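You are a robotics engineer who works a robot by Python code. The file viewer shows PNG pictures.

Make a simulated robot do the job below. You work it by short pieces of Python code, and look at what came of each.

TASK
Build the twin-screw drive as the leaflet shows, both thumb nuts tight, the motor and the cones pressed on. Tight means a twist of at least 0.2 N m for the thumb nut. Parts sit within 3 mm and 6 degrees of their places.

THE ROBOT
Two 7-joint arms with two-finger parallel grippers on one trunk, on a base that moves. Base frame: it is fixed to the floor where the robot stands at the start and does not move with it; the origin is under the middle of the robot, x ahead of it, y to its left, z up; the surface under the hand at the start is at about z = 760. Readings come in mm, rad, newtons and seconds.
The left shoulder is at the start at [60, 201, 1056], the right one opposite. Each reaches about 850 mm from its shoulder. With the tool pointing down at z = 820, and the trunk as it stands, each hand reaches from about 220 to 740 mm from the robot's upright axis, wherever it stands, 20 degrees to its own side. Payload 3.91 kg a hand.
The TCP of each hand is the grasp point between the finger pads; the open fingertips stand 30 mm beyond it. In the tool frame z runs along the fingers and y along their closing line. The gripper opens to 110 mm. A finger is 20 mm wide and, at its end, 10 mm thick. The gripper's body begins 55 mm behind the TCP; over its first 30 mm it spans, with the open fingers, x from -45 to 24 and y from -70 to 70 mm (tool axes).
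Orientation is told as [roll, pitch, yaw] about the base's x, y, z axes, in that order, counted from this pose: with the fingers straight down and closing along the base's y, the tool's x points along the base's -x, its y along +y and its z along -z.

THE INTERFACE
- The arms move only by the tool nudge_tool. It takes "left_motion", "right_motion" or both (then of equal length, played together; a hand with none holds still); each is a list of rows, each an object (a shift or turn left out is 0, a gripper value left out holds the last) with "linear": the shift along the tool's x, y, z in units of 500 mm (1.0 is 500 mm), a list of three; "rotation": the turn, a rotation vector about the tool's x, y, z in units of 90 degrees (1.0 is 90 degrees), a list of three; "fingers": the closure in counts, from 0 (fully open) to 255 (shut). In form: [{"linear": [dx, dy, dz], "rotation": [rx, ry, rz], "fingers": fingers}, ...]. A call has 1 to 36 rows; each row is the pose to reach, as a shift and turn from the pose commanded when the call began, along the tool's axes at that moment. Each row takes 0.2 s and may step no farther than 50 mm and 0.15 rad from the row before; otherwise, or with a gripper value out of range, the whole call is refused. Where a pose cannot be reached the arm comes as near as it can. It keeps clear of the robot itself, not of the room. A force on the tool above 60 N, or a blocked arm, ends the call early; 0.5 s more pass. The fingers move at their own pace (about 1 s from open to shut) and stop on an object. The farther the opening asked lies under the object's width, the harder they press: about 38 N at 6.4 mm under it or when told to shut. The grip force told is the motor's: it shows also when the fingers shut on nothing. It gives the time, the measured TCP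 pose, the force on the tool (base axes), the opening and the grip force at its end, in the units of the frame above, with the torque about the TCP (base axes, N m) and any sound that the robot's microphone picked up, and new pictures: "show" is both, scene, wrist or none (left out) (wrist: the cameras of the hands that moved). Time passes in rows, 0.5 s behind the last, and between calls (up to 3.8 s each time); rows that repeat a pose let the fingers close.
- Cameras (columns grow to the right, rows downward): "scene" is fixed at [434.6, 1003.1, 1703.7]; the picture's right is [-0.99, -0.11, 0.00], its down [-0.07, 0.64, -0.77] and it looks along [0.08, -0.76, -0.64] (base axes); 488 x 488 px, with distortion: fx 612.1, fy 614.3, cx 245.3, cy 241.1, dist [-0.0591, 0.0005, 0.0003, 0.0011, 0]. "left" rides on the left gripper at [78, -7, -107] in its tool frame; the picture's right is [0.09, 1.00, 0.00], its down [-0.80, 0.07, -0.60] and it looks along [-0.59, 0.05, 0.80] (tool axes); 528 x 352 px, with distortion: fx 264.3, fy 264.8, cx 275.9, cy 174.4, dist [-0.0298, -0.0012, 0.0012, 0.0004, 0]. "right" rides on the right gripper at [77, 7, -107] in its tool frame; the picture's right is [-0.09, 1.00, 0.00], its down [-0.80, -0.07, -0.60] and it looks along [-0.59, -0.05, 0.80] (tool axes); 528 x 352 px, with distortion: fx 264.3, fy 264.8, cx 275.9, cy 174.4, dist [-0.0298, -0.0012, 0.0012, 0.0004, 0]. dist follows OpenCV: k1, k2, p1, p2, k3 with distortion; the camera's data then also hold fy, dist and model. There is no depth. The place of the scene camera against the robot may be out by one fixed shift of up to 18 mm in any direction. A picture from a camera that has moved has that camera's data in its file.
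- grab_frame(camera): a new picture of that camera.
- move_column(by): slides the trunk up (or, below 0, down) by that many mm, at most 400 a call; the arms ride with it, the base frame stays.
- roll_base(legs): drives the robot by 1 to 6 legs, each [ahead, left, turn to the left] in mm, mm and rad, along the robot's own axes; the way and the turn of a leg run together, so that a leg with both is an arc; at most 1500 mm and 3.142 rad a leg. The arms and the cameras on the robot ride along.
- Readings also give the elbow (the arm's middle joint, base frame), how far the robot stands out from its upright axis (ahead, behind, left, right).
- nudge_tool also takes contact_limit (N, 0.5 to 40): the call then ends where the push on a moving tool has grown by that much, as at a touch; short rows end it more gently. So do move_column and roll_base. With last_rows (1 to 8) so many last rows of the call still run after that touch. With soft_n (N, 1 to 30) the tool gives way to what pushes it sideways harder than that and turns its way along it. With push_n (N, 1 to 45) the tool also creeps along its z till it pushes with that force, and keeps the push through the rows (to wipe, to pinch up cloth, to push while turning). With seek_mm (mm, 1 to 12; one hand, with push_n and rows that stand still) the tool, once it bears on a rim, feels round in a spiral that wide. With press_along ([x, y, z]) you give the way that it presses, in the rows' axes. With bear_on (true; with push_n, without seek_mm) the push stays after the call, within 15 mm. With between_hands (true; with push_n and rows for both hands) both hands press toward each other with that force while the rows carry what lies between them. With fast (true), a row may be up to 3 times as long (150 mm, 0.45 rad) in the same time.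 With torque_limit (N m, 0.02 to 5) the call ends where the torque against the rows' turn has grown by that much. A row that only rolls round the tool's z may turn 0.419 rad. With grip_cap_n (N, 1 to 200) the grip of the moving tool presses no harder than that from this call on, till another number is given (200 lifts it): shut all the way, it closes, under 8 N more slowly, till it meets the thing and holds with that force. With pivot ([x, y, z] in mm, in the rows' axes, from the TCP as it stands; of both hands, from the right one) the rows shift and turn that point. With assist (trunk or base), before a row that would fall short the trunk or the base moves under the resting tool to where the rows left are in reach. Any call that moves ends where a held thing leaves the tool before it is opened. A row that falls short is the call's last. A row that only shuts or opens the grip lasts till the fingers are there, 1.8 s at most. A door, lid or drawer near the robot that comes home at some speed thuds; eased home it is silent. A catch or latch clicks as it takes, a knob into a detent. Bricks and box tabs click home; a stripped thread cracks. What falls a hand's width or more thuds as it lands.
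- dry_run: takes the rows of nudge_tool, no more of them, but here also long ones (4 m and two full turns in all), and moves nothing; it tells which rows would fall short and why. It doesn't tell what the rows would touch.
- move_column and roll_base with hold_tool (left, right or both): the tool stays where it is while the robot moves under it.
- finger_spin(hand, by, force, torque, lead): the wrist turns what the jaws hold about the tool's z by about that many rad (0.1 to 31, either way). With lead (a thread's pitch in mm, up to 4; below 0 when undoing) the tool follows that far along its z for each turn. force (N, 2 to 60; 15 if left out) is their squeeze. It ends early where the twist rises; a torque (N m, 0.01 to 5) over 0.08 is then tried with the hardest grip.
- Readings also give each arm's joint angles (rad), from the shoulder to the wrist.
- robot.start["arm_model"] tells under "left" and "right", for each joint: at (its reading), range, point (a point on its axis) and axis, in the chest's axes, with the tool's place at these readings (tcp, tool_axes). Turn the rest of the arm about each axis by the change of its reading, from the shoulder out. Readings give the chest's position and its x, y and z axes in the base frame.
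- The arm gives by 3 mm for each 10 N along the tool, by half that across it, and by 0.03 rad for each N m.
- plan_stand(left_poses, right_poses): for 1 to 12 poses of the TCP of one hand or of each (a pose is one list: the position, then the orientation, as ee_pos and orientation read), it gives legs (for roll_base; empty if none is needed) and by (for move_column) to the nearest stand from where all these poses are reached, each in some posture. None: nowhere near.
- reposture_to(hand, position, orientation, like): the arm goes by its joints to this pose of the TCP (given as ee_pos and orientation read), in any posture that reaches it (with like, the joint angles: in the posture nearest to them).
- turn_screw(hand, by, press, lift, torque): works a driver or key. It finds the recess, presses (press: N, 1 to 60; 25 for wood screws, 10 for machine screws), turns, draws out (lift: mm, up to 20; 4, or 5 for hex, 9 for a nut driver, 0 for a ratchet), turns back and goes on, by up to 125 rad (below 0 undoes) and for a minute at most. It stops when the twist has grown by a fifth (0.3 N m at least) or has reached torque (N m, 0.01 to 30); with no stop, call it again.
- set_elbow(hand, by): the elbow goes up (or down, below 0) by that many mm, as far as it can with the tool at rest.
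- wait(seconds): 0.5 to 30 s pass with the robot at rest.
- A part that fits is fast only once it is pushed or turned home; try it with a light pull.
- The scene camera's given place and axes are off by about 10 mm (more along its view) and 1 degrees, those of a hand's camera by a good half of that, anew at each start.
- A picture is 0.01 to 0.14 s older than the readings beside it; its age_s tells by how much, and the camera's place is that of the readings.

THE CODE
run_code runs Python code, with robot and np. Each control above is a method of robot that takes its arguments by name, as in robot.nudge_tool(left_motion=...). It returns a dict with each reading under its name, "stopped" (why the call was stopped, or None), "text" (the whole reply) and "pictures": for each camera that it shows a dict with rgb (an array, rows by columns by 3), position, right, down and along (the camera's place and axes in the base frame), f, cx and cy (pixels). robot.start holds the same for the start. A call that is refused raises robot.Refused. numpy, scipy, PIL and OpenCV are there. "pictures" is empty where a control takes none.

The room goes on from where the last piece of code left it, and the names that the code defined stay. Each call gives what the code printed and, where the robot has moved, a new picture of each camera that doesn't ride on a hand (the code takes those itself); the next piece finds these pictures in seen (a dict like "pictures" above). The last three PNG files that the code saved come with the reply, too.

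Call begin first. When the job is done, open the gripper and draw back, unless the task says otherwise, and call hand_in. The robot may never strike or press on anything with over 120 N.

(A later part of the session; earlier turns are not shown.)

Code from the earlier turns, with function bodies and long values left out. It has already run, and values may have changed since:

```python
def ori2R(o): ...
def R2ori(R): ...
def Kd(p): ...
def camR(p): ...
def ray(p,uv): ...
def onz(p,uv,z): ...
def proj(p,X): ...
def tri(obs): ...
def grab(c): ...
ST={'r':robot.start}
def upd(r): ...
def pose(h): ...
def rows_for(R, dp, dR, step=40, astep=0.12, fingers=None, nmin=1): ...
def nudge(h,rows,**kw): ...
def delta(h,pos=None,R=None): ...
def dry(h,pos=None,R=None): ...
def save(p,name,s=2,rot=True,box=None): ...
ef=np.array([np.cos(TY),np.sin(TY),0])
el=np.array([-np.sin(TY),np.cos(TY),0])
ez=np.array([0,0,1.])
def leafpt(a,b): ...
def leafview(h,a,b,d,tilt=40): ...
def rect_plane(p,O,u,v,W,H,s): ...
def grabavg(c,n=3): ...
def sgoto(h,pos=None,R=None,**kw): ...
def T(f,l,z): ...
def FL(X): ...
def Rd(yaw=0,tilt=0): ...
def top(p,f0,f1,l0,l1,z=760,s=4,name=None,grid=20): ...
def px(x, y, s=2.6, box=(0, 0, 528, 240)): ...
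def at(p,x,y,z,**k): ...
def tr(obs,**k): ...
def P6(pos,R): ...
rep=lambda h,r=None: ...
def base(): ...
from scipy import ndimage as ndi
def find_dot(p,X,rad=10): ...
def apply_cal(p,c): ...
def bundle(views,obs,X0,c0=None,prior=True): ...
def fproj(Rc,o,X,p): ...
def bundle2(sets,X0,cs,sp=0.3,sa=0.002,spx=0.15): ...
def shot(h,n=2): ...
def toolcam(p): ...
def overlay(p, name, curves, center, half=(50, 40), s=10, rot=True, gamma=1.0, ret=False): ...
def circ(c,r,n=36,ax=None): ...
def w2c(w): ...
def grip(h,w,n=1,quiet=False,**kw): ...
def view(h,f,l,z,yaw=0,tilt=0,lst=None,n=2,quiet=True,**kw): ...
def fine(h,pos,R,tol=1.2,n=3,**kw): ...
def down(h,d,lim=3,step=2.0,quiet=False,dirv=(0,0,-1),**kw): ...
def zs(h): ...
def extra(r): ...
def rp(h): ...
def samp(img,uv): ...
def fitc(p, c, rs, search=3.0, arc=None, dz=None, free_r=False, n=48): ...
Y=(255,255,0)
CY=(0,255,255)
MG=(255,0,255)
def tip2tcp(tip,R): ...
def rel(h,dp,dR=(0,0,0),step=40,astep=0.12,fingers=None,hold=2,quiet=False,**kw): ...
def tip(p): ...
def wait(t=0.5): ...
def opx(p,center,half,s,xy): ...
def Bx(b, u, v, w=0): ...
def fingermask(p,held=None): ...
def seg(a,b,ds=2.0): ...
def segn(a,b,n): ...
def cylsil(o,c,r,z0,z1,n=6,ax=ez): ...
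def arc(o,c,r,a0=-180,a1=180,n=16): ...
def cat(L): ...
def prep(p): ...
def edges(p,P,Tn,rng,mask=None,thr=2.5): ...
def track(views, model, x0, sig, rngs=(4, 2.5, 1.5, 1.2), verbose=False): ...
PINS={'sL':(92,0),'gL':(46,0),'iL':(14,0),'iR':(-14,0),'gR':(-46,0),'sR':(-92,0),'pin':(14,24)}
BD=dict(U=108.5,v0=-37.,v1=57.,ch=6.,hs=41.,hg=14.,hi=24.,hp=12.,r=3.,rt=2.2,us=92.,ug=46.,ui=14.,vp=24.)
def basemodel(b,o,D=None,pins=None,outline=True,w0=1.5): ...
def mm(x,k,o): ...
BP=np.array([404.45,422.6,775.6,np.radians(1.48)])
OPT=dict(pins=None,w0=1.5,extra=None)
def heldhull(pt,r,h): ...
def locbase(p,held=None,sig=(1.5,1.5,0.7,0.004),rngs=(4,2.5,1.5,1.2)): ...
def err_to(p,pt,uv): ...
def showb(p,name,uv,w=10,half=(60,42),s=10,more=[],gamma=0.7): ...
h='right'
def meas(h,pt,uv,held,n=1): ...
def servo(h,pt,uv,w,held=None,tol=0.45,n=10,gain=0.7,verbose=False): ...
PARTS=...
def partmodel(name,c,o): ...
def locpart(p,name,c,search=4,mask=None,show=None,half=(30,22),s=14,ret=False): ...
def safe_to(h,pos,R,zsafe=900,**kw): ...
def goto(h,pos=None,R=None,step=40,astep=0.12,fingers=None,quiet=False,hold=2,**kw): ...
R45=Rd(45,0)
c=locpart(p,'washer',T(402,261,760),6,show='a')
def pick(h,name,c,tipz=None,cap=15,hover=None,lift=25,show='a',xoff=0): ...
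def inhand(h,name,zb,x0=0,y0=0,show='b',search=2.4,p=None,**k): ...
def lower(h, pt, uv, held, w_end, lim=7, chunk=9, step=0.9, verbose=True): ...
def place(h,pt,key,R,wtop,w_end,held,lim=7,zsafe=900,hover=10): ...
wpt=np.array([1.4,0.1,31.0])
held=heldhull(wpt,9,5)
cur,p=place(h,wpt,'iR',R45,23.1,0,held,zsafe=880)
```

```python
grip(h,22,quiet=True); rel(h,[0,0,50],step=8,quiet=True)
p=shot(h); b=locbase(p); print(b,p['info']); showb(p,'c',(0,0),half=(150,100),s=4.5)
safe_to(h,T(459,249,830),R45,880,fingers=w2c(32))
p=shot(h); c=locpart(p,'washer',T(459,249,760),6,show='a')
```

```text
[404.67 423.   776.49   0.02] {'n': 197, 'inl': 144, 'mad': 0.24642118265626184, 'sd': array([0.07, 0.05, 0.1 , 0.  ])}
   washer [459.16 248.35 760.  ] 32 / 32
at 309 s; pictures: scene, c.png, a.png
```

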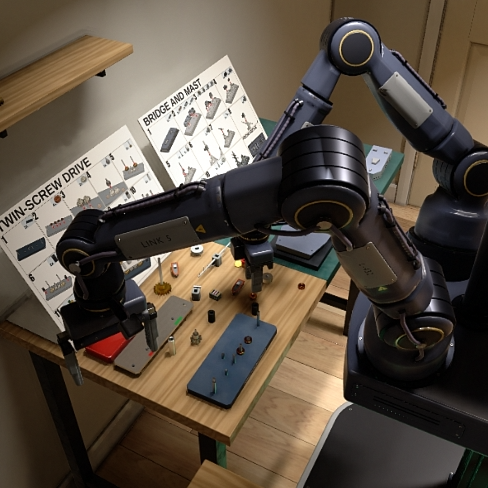

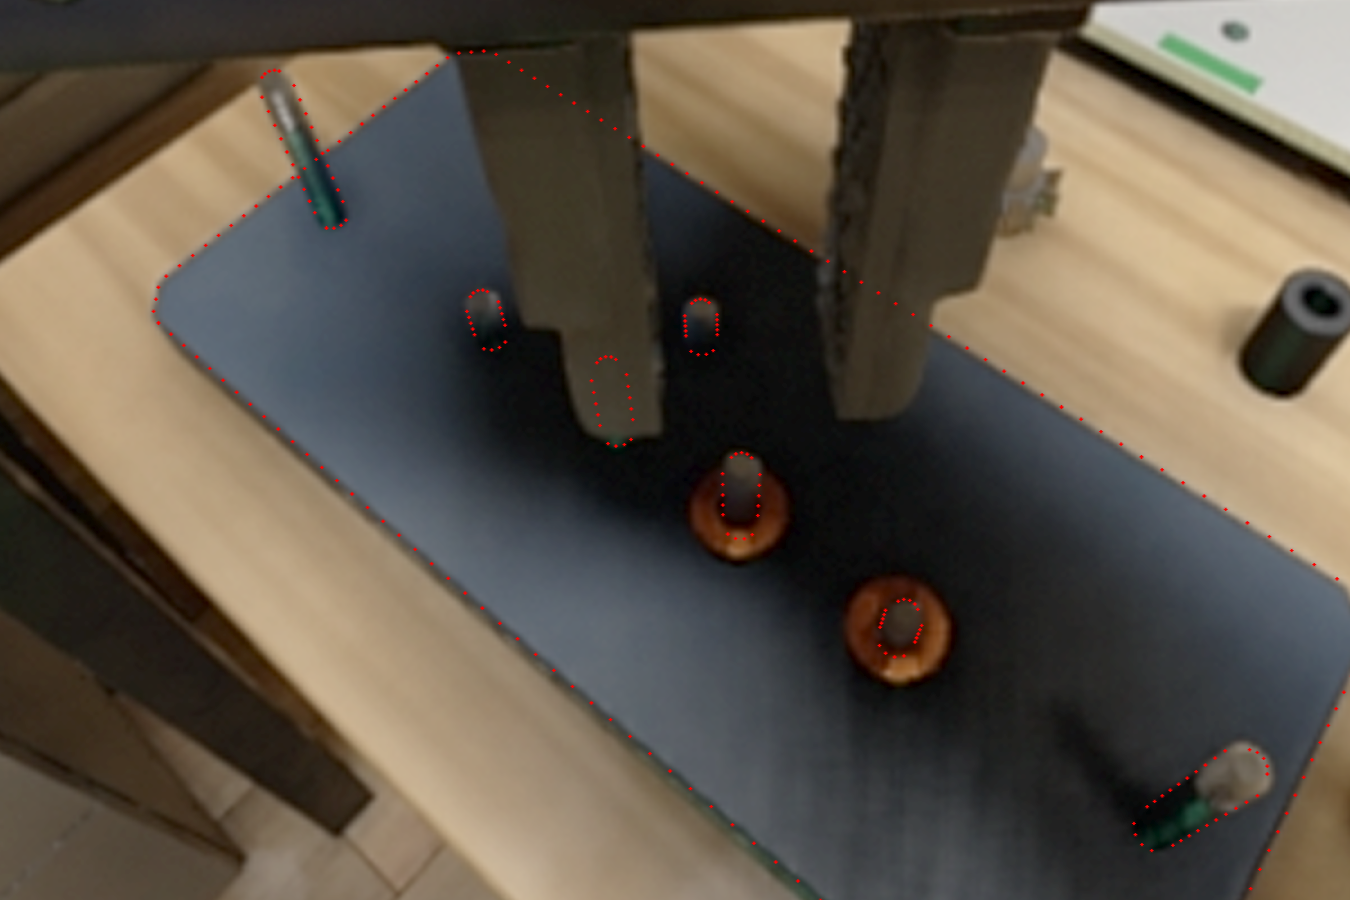

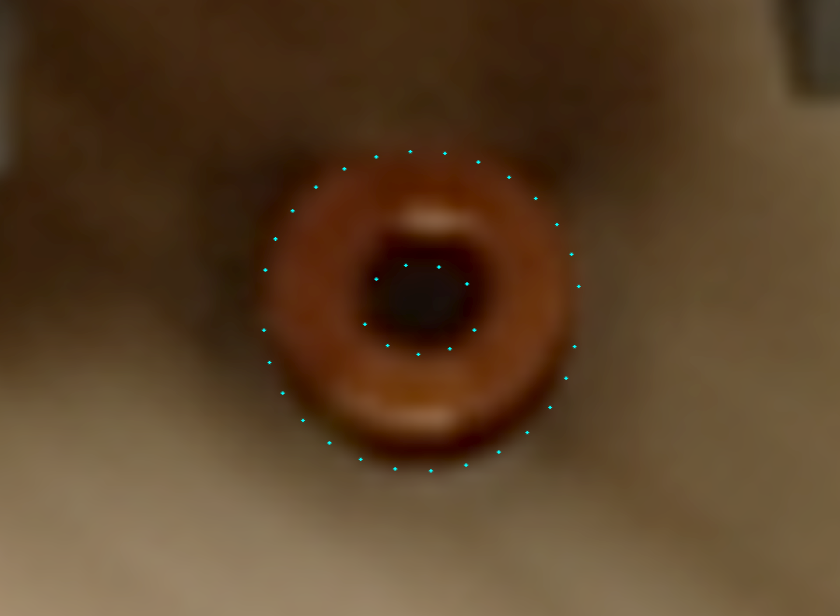

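```python
z=pick(h,'washer',c)
wpt=inhand(h,'washer',31); held=heldhull(wpt,9,5)
safe_to(h,Bx(BP,14,0,30)-R45@wpt,R45,880)
p=shot(h,3); b=locbase(p,held); print(b,p['info'])
def resid(p,P,Tn,mask,rng=2.5):
    uv,n,ok,w=edges(p,P,Tn,rng,mask); d=((uv-proj(p,P))*n).sum(1); return np.where(ok,d,np.nan)
P,Tn=basemodel(b,p['position']); d=resid(p,P,Tn,fingermask(p,held))
i=0
for nm,n in zip(['front','c','right','c','back','c','left','c'],[50,3,25,3,50,3,25,3]): print(nm,np.round(d[i:i+n],1)); i+=n
showb(p,'c',(0,0),half=(150,100),s=4.5)
```

```text
washer [461.46 248.26 760.  ] 27 / 30
   washer [461.29 248.95 760.  ] 17 / 20
   washer [459.65 247.76 760.  ] 23 / 29
   off [-0.96 -0.1   0.  ]
right t 317.3 fl [460.62 249.11 790.2 ] rpy [ 0.    0.   44.77] Fm [-0.1  -0.03  1.93] T [ 0.04 -0.03  0.  ] w 15.1 gf 14.3 
   tip z 759.9955820890269 760.1037525278545 760.2
right t 318.8 fl [459.72 248.41 816.4 ] rpy [ 0.    0.   44.77] Fm [0.16 0.09 0.28] T [-0.03 -0.   -0.01] w 15.1 gf 14.1 
   washer [459.04 247.2  784.3 ] 18 / 22
   in hand [ 0.76  0.04 31.  ]
[404.63 423.17 773.94   0.02] {'n': 169, 'inl': 126, 'mad': 0.1693001508515301, 'sd': array([0.05, 0.05, 0.08, 0.  ])}
front [ 1.   1.9 -0.1 -0.  -0.2 -0.2 -0.2 -0.2 -0.2 -0.3 -0.4 -0.3 -0.5 -0.3 -0.6 -0.7 -0.6 -0.7 -0.7 -0.6 -0.7 -0.9 -0.9 -1.  -1.  -1.1 -1.1 -1.1 -1.2 -1.  -1.4
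  0.6  0.5  0.5  0.5  0.4 -1.4  nan  nan  nan  nan  nan  nan  nan  nan  nan  nan  nan  nan  nan]
c [nan nan nan]
right [ nan  nan  nan  nan  nan  nan  nan  nan  nan  nan  nan  nan  0.2  0.4  nan  0.4 -1.   0.1  0.2  0.1  0.1 -0.  -0.  -0.   0.1]
c [-0.1  0.  -0.1]
back [-0.2 -0.1 -0.1 -0.1 -0.1 -0.1 -0.1 -0.1 -0.1 -0.1 -0.  -0.1 -0.  -0.1  0.  -0.  -0.1 -0.  -0.  -0.1  0.  -0.  -0.1  0.  -0.1  nan  nan  nan  nan  nan  nan
  nan  nan  nan  nan  nan  nan -0.2 -0.2 -0.3 -0.2 -0.2  nan  nan  nan  nan  nan  nan  nan  nan]
c [nan nan nan]
left [ nan  nan  nan  nan  nan  nan  nan  nan  nan  nan -0.  -0.  -0.3  0.4  0.  -0.1 -0.   0.  -0.   0.1  0.1  0.1  0.1  0.1  0.1]
c [0.2 0.2 0.1]
at 323 s; pictures: scene, a.png, b.png, c.png
```

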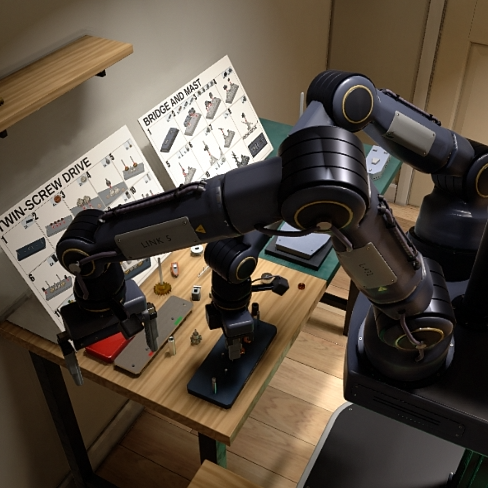

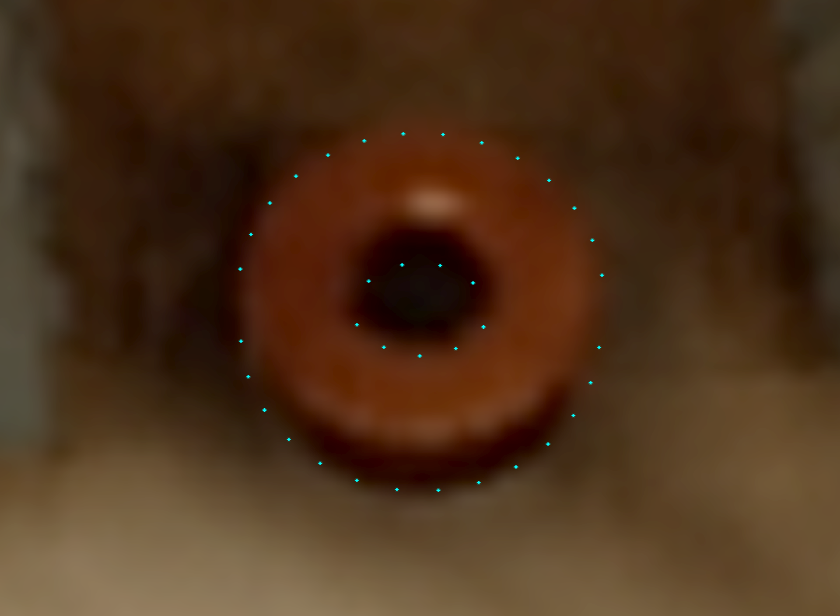

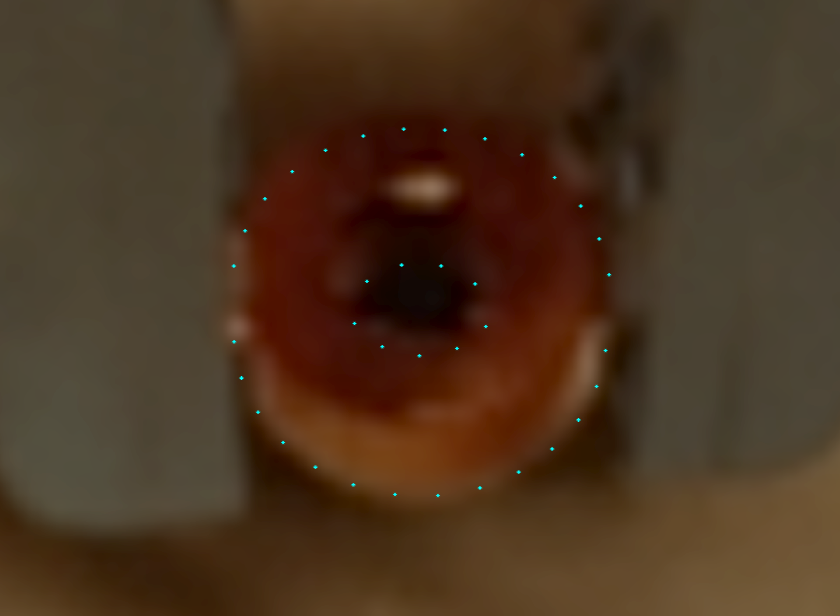

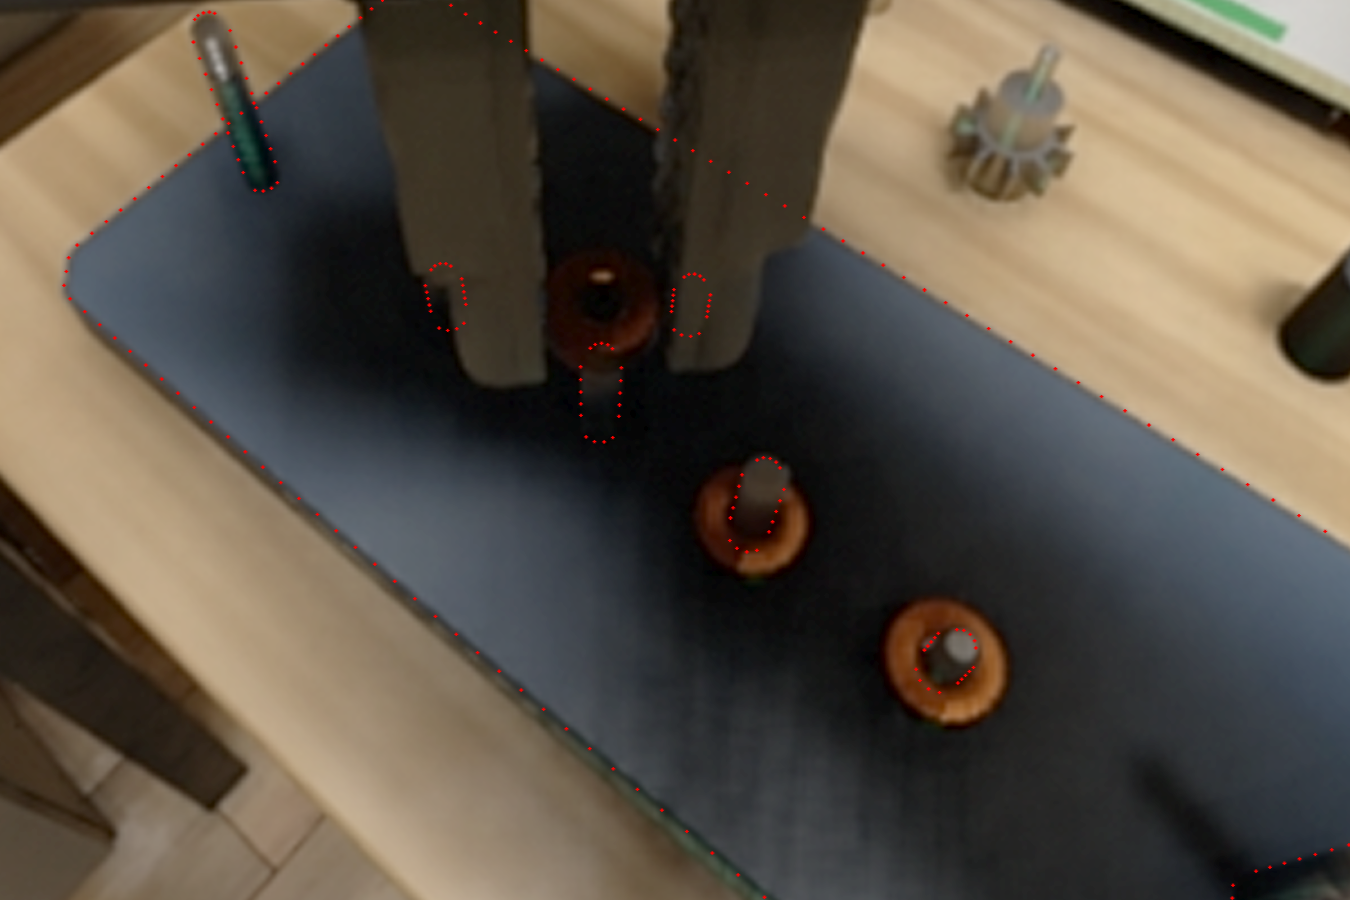

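```python
def outline(b,b0,o,U,v0,v1,ch,w=0,th=16,ns=(50,3,25,3,50,3,25,3)):
    V=[(U-ch,v0),(-U+ch,v0),(-U,v0+ch),(-U,v1-ch),(-U+ch,v1),(U-ch,v1),(U,v1-ch),(U,v0+ch)]; L=[]
    C=Bx(b0,0,(v0+v1)/2,w)
    for i,n in enumerate(ns):
        A0,B0=Bx(b0,*V[i],w),Bx(b0,*V[(i+1)%8],w); nn=np.cross(B0-A0,ez); nn/=np.linalg.norm(nn)
        if nn@(A0-C)<0: nn=-nn
        side=(o-A0)@nn/(o[2]-A0[2])*th   # how wide the side face shows, mm
        if -0.2<side<4: continue
        L.append(segn(Bx(b,*V[i],w),Bx(b,*V[(i+1)%8],w),n))
    return L
_bm=basemodel
def basemodel(b,o,D=None,pins=None,outl=True,w0=1.5):
    D=D or BD; L=outline(b,BP,o,D['U'],D['v0'],D['v1'],D['ch']) if outl else []
    if pins is None or len(pins): L.append(_bm(b,o,D,pins,False,w0))
    return cat(L)
OPT['w0']=5
b=locbase(p,held); print(b,p['info'])
cur,p=place(h,wpt,'iL',R45,23.1,0,held,zsafe=800)
showb(p,'a',PINS['iL'])
```

```text
[404.54 423.12 773.96   0.02] {'n': 126, 'inl': 110, 'mad': 0.10273881054900114, 'sd': array([0.05, 0.05, 0.08, 0.  ])}
  servo 4 [ 0.15 -0.1  -0.56] base [404.52 421.35 774.01] 1.43 101 117
   at [-0.42 -0.25 16.41] F [ 1.39  0.03 -0.3 ] 
   at [-0.45 -0.16  8.54] F [ 0.71 -0.14  1.7 ] 
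   at [-1.37 -0.35 -0.58] F [ 2.92 -1.08  3.5 ] 
   at [-0.34 -0.43 -0.14] F [-0.72 -0.62  9.  ] 
   at [-0.32 -0.12 -0.03] F [ 0.36 -1.69  0.7 ] STOP
at 338 s; pictures: scene, a.png
```

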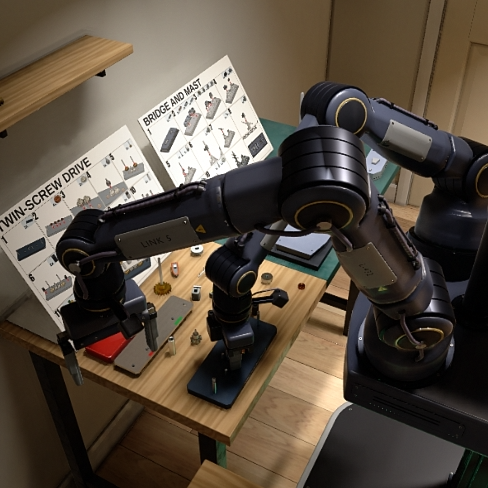

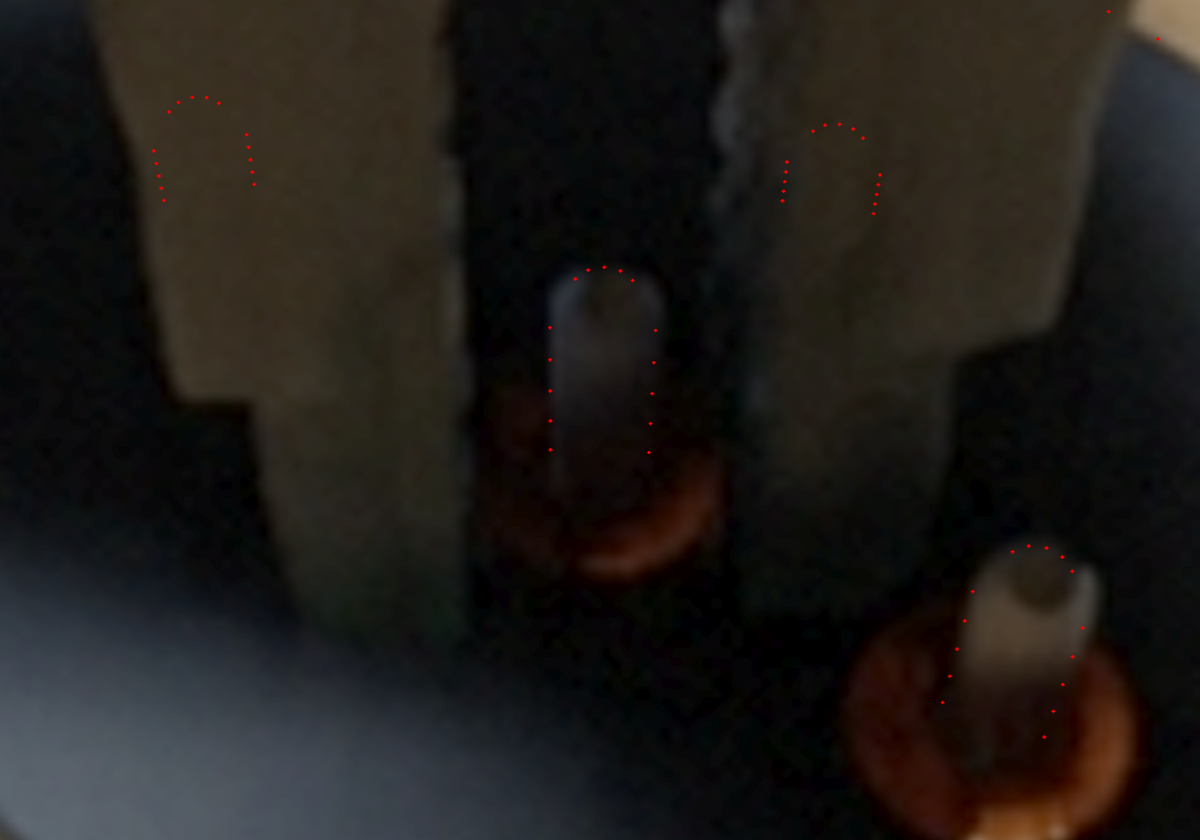

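```python
def lower(h,pt,uv,held,w_end,lim=7,chunk=9,step=0.9,verbose=True):
    for i in range(14):
        cur,p=meas(h,pt,uv,held)
        d=min(chunk,cur[2]-w_end+3)
        if d<0.5: return cur,p
        r=down(h,d,lim,step,quiet=True)
        cur,p=meas(h,pt,uv,held); F=FL(r[h+'_contact_force'])
        if verbose: print('   at',cur,'F',F,'STOP' if r['stopped'] else '')
        if r['stopped'] or F[2]>0.7*lim or (F[2]>2.5 and cur[2]<w_end+1): return cur,p
        if np.linalg.norm(F[:2])>2.0: rel(h,T(*(F[:2]*0.15),0),quiet=True,hold=1)
    return cur,p
grip(h,22,quiet=True); rel(h,[0,0,50],step=8,quiet=True)
safe_to(h,T(381,175,830),R45,880,fingers=w2c(32))
p=shot(h); c=locpart(p,'washer',T(381,175,760),7,show='a')
z=pick(h,'washer',c)
wpt=inhand(h,'washer',31); held=heldhull(wpt,9,5)
if abs(ST['r']['right_width']-15.1)<1 and abs(wpt[0])<2.4:
    cur,p=place(h,wpt,'gL',R45,13.1,0,held,zsafe=880)
    showb(p,'c',PINS['gL'])
```

```text
washer [379.51 172.28 760.  ] 27 / 36
   washer [379.44 171.24 760.  ] 27 / 37
   washer [380.55 169.93 760.  ] 25 / 34
   off [-0.02 -0.21  0.  ]
right t 355.1 fl [379.62 171.55 789.7 ] rpy [-0.06  0.34 44.89] Fm [ 0.03 -0.26  0.33] T [-0.02 -0.03  0.  ] w 15.1 gf 14.5 
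   tip z 761.2616326297075 760.1236746246534 759.7
right t 356.6 fl [378.63 170.28 816.1 ] rpy [ 0.06  0.34 44.89] Fm [-0.47  0.04  0.06] T [ 0.01  0.01 -0.01] w 15.1 gf 14.8 
   washer [379.04 170.94 784.83] 21 / 27
   in hand [-0.72 -0.07 31.  ]
  servo 4 [-0.17 -0.15  0.21] base [404.34 422.91 775.54] 1.42 86 101
   at [-0.06 -0.43  5.5 ] F [0.42 3.2  1.1 ] 
   at [-0.11 -0.23  0.36] F [0.88 2.09 6.9 ]
at 370 s; pictures: scene, a.png, b.png, c.png
```

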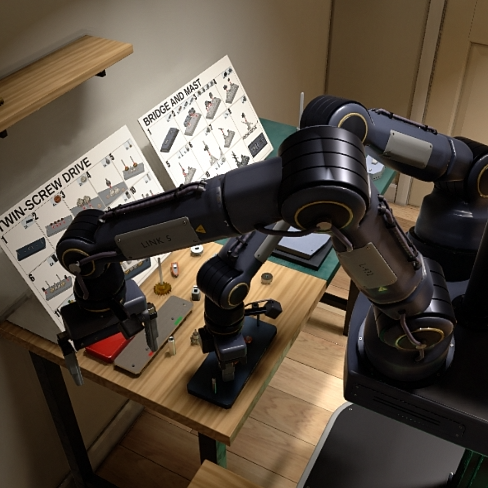

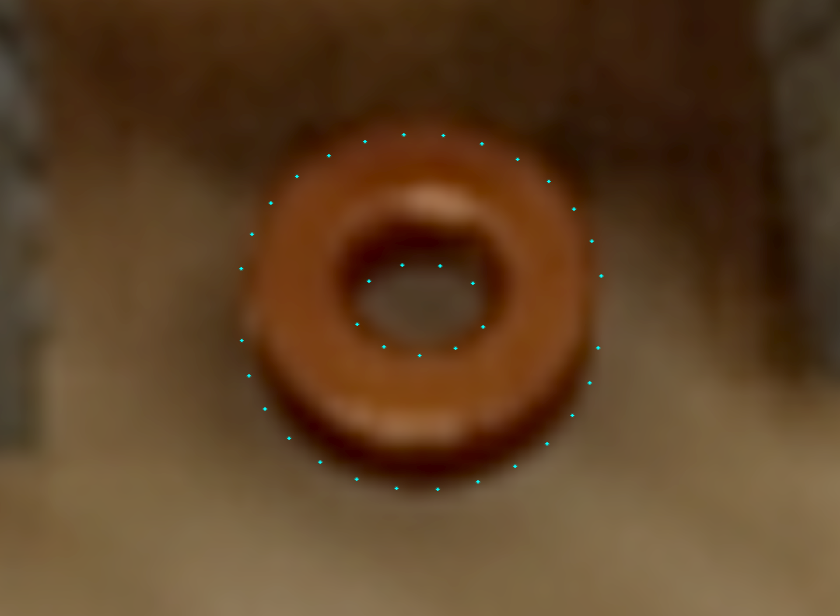

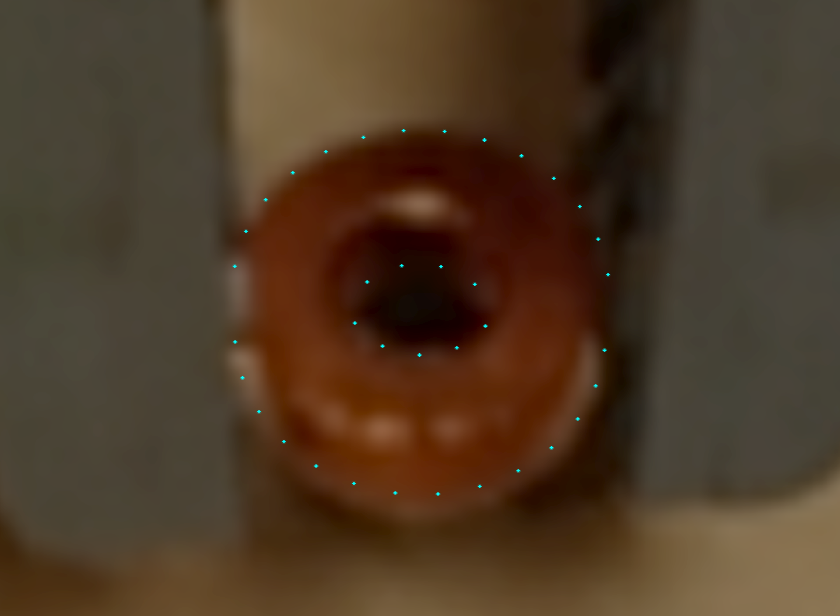

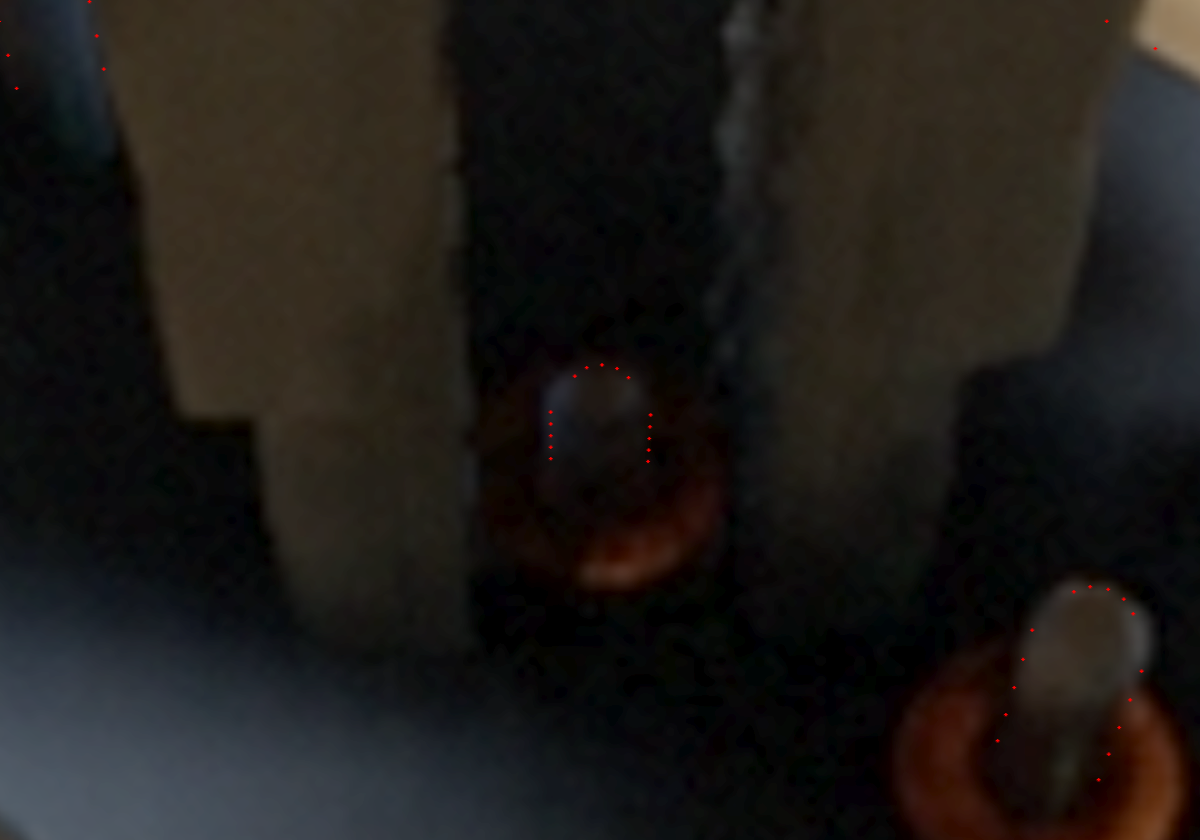

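```python
grip(h,22,quiet=True); rel(h,[0,0,70],step=10,quiet=True)
p=view(h,420,420,860,10,25,n=3,fingers=0)
b=locbase(p); print(b,p['info'])
more=[(circ(Bx(b,u,0,w),8,24),cl) for u in (46,14,-14,-46) for w,cl in ((0,Y),(5,CY))]
showb(p,'a',(0,0),5,half=(85,40),s=8.5,more=more)
overlay(p,'b',[],Bx(b,0,0,5),(85,40),8.5,gamma=0.6);
```

```text
[405.44 421.57 774.16   0.03] {'n': 213, 'inl': 193, 'mad': 0.13672528922351943, 'sd': array([0.05, 0.03, 0.05, 0.  ])}
at 375 s; pictures: scene, a.png, b.png
```

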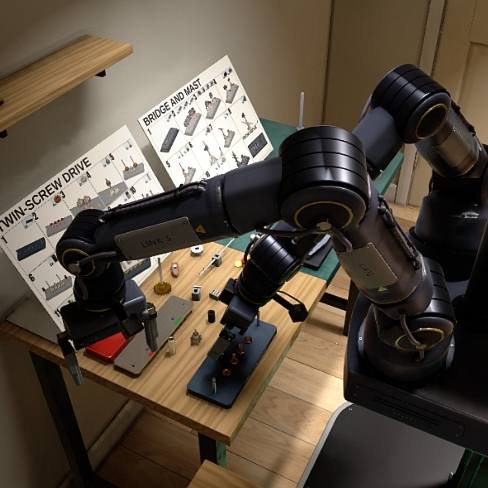

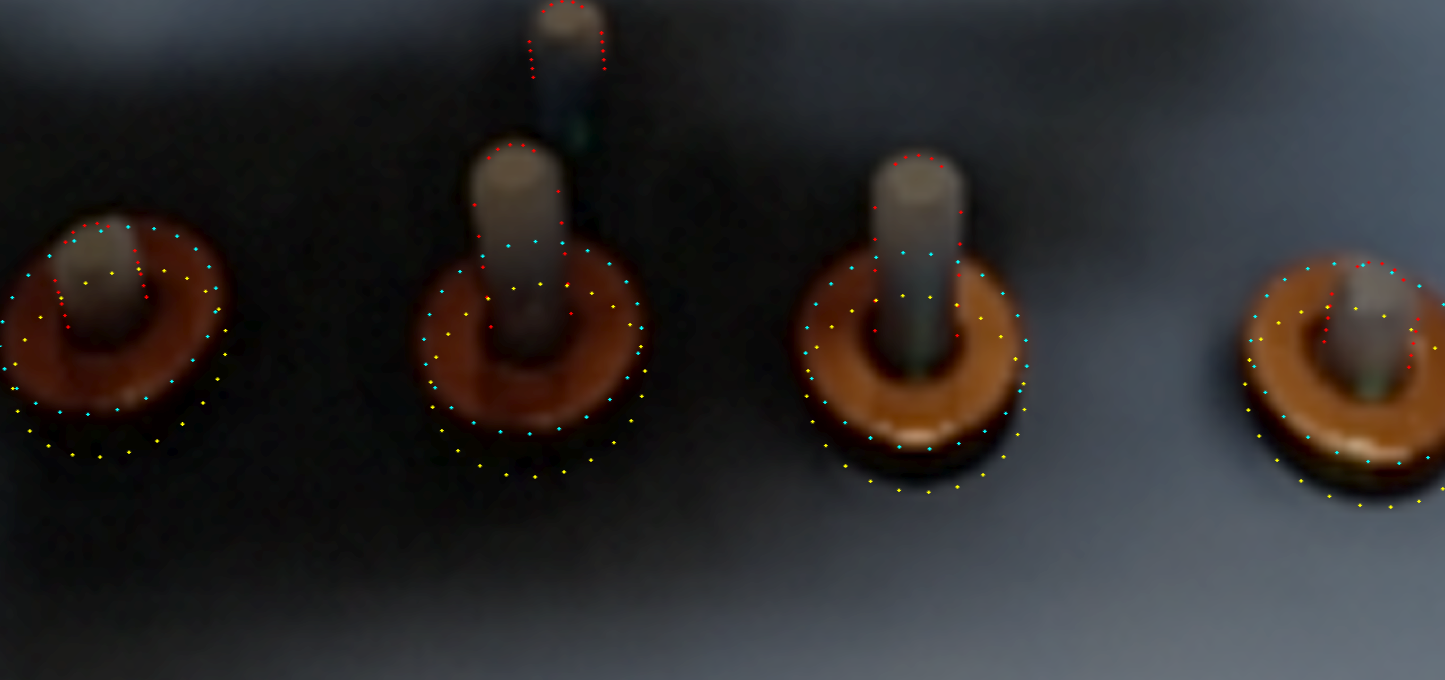

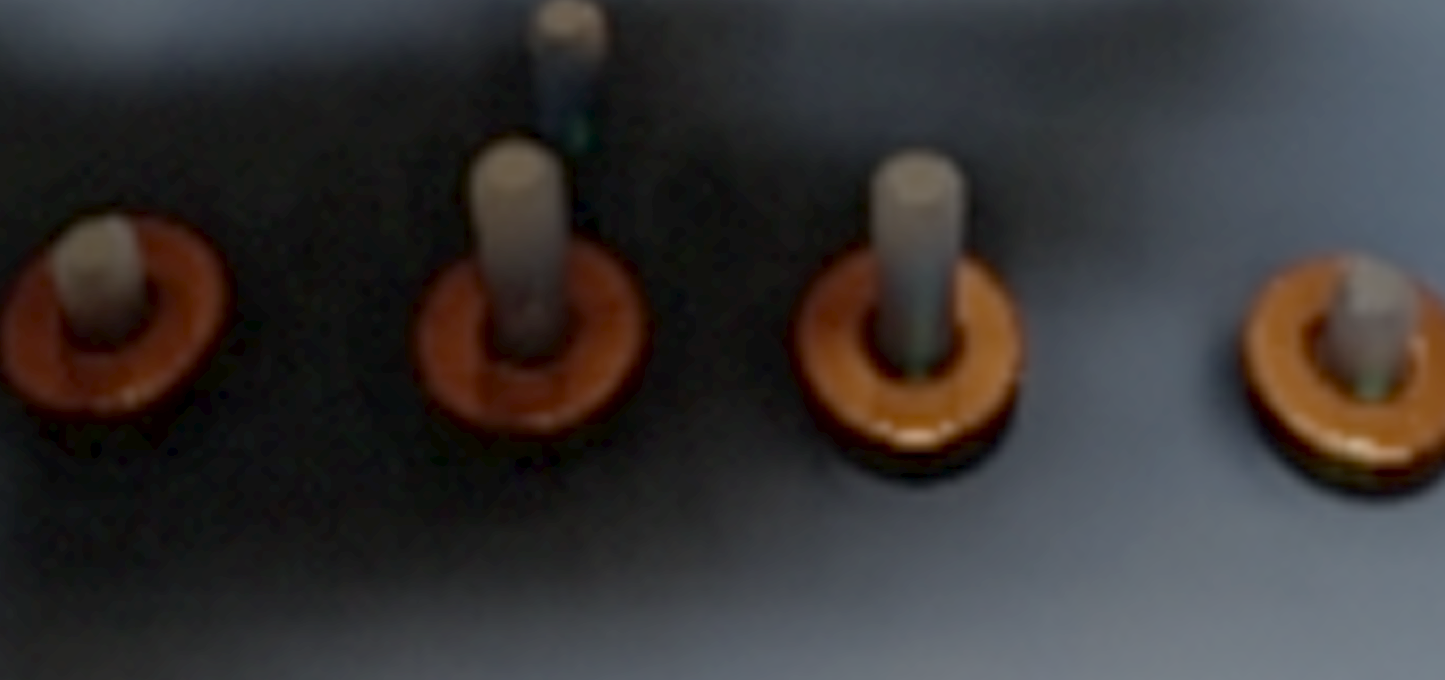

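```python
PARTS['idler']=dict(arcs=[(7.35,18,-180,180,24),(3.3,18,-180,180,16)],cyl=[],h=18,r=16)
def phase(p,c,r,N,mask=None,chan=None,arcs=None):
    t=np.linspace(0,2*np.pi,N*24,endpoint=False); out=0; img=prep(p)
    V=[]
    for rr in np.atleast_1d(r):
        P=c+rr*(np.outer(np.cos(t),ef)+np.outer(np.sin(t),el)); uv=proj(p,P); v=samp(img,uv)
        v=v.mean(1) if chan is None else v@np.array(chan,float)
        ok=np.ones(len(t))
        if mask is not None:
            ii=np.clip(np.round(uv).astype(int),0,[527,351]); ok=(mask[ii[:,1],ii[:,0]]==0)*1.
        m=ndi.uniform_filter1d(v*ok,24,mode='wrap')/(ndi.uniform_filter1d(ok,24,mode='wrap')+1e-6); d=(v-m)*ok
        sd=np.sqrt(ndi.uniform_filter1d(d*d,48,mode='wrap').clip(0))+3
        out=out+(d/sd*np.exp(1j*N*t)).sum()/len(t)
    return (np.degrees(np.angle(out))/N)%(360/N),abs(out)/len(np.atleast_1d(r))
def teeth(c,r0,r1,N,ph):
    return [(np.array([c+r*(np.cos(a)*ef+np.sin(a)*el) for r in (r0,r1)]),MG) for a in np.radians(ph+np.arange(N)*360/N)]
safe_to(h,T(603,-35,850),R45,920,fingers=w2c(34))
p=shot(h); c=locpart(p,'idler',T(603,-35,760),6,show='a',half=(36,30))
ph,am=phase(p,c+8*ez,[13.5,14.5],14); print(ph,am)
overlay(p,'b',teeth(c+8*ez,12,16,14,ph),c+8*ez,(36,30),14); save(p,'c',2)
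```

```text
idler [604.19 -33.77 760.  ] 22 / 35
6.928326823872642 0.5731651872378325
at 382 s; pictures: scene, a.png, b.png, c.png
```

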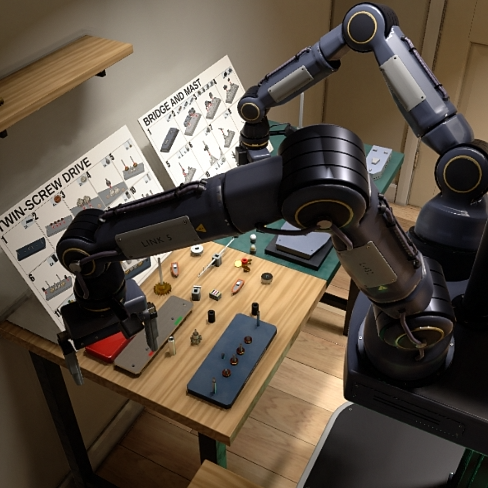

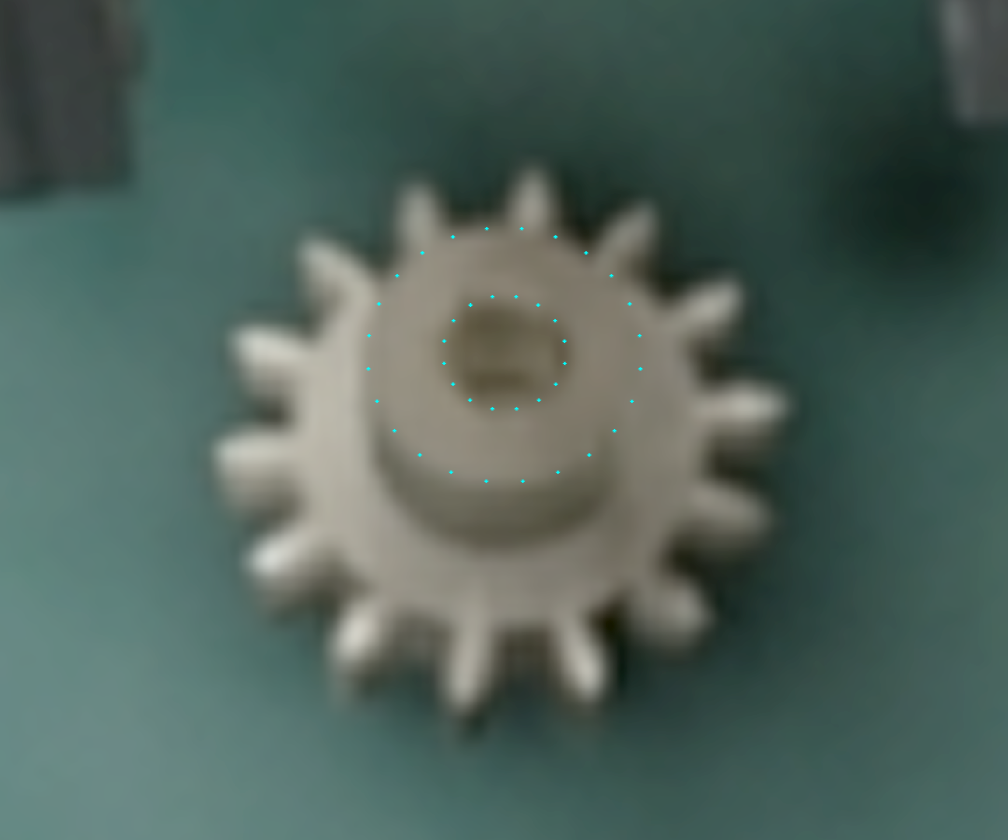

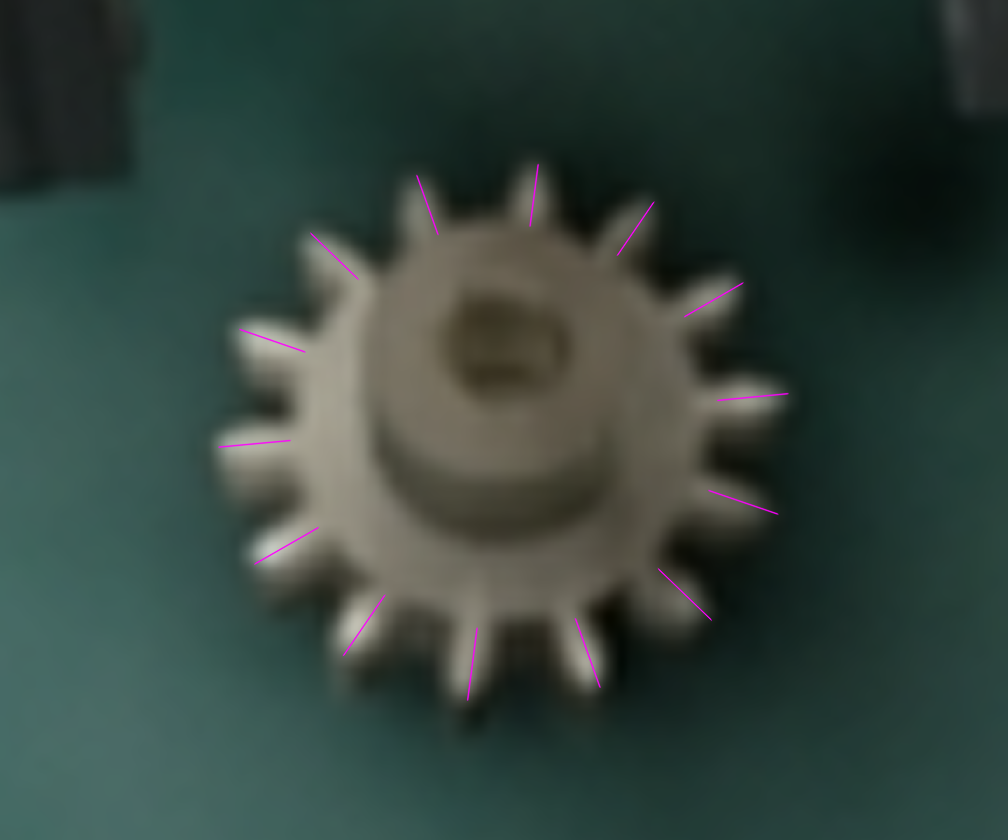

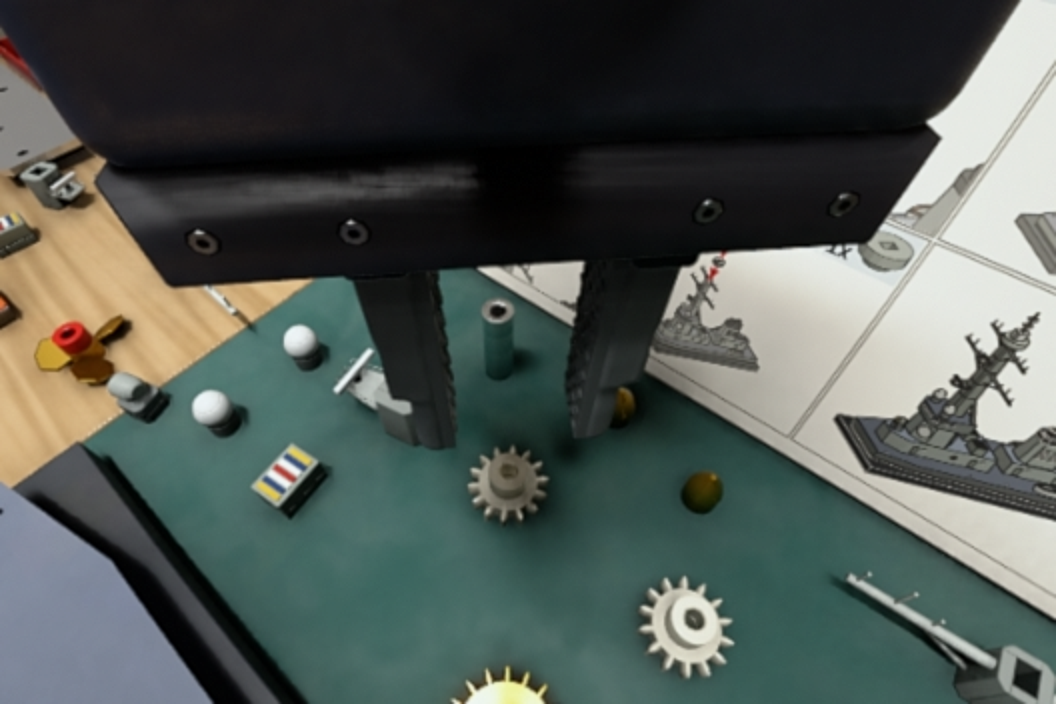

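```python
z=pick(h,'idler',c,tipz=770,hover=782,cap=20,lift=15)
gpt=inhand(h,'idler',30+z-760,half=(36,30))
p=shot(h); c=p['tcp']+p['R']@gpt; m=fingermask(p)
ph,am=phase(p,c+7.5*ez,[13.5,14.5],14,m); print(z,ph,am)
overlay(p,'c',teeth(c+7.5*ez,12,16,14,ph),c+8*ez,(36,30),14);
```

```text
idler [602.9  -33.13 760.  ] 28 / 38
   idler [603.19 -33.35 760.  ] 21 / 35
   idler [603.04 -33.2  760.  ] 19 / 35
   off [-0.53  0.42  0.  ]
right t 388.6 fl [603.46 -33.15 800.3 ] rpy [ 0.23 -0.17 45.  ] Fm [-0.07  0.24  0.1 ] T [0.01 0.01 0.  ] w 13.9 gf 17.7 
   tip z 770.5354007972443 770.2553334321101 770.3
right t 389.7 fl [603.64 -33.07 815.1 ] rpy [ 0.23 -0.17 45.  ] Fm [ 0.21  0.24 -0.09] T [-0.02 -0.01  0.01] w 13.9 gf 17.6 
   idler [603.48 -33.74 774.37] 20 / 36
   in hand [ 1.2   0.43 40.3 ]
770.2969114097847 6.870140044775343 0.12601540080674467
at 390 s; pictures: scene, a.png, b.png, c.png
```

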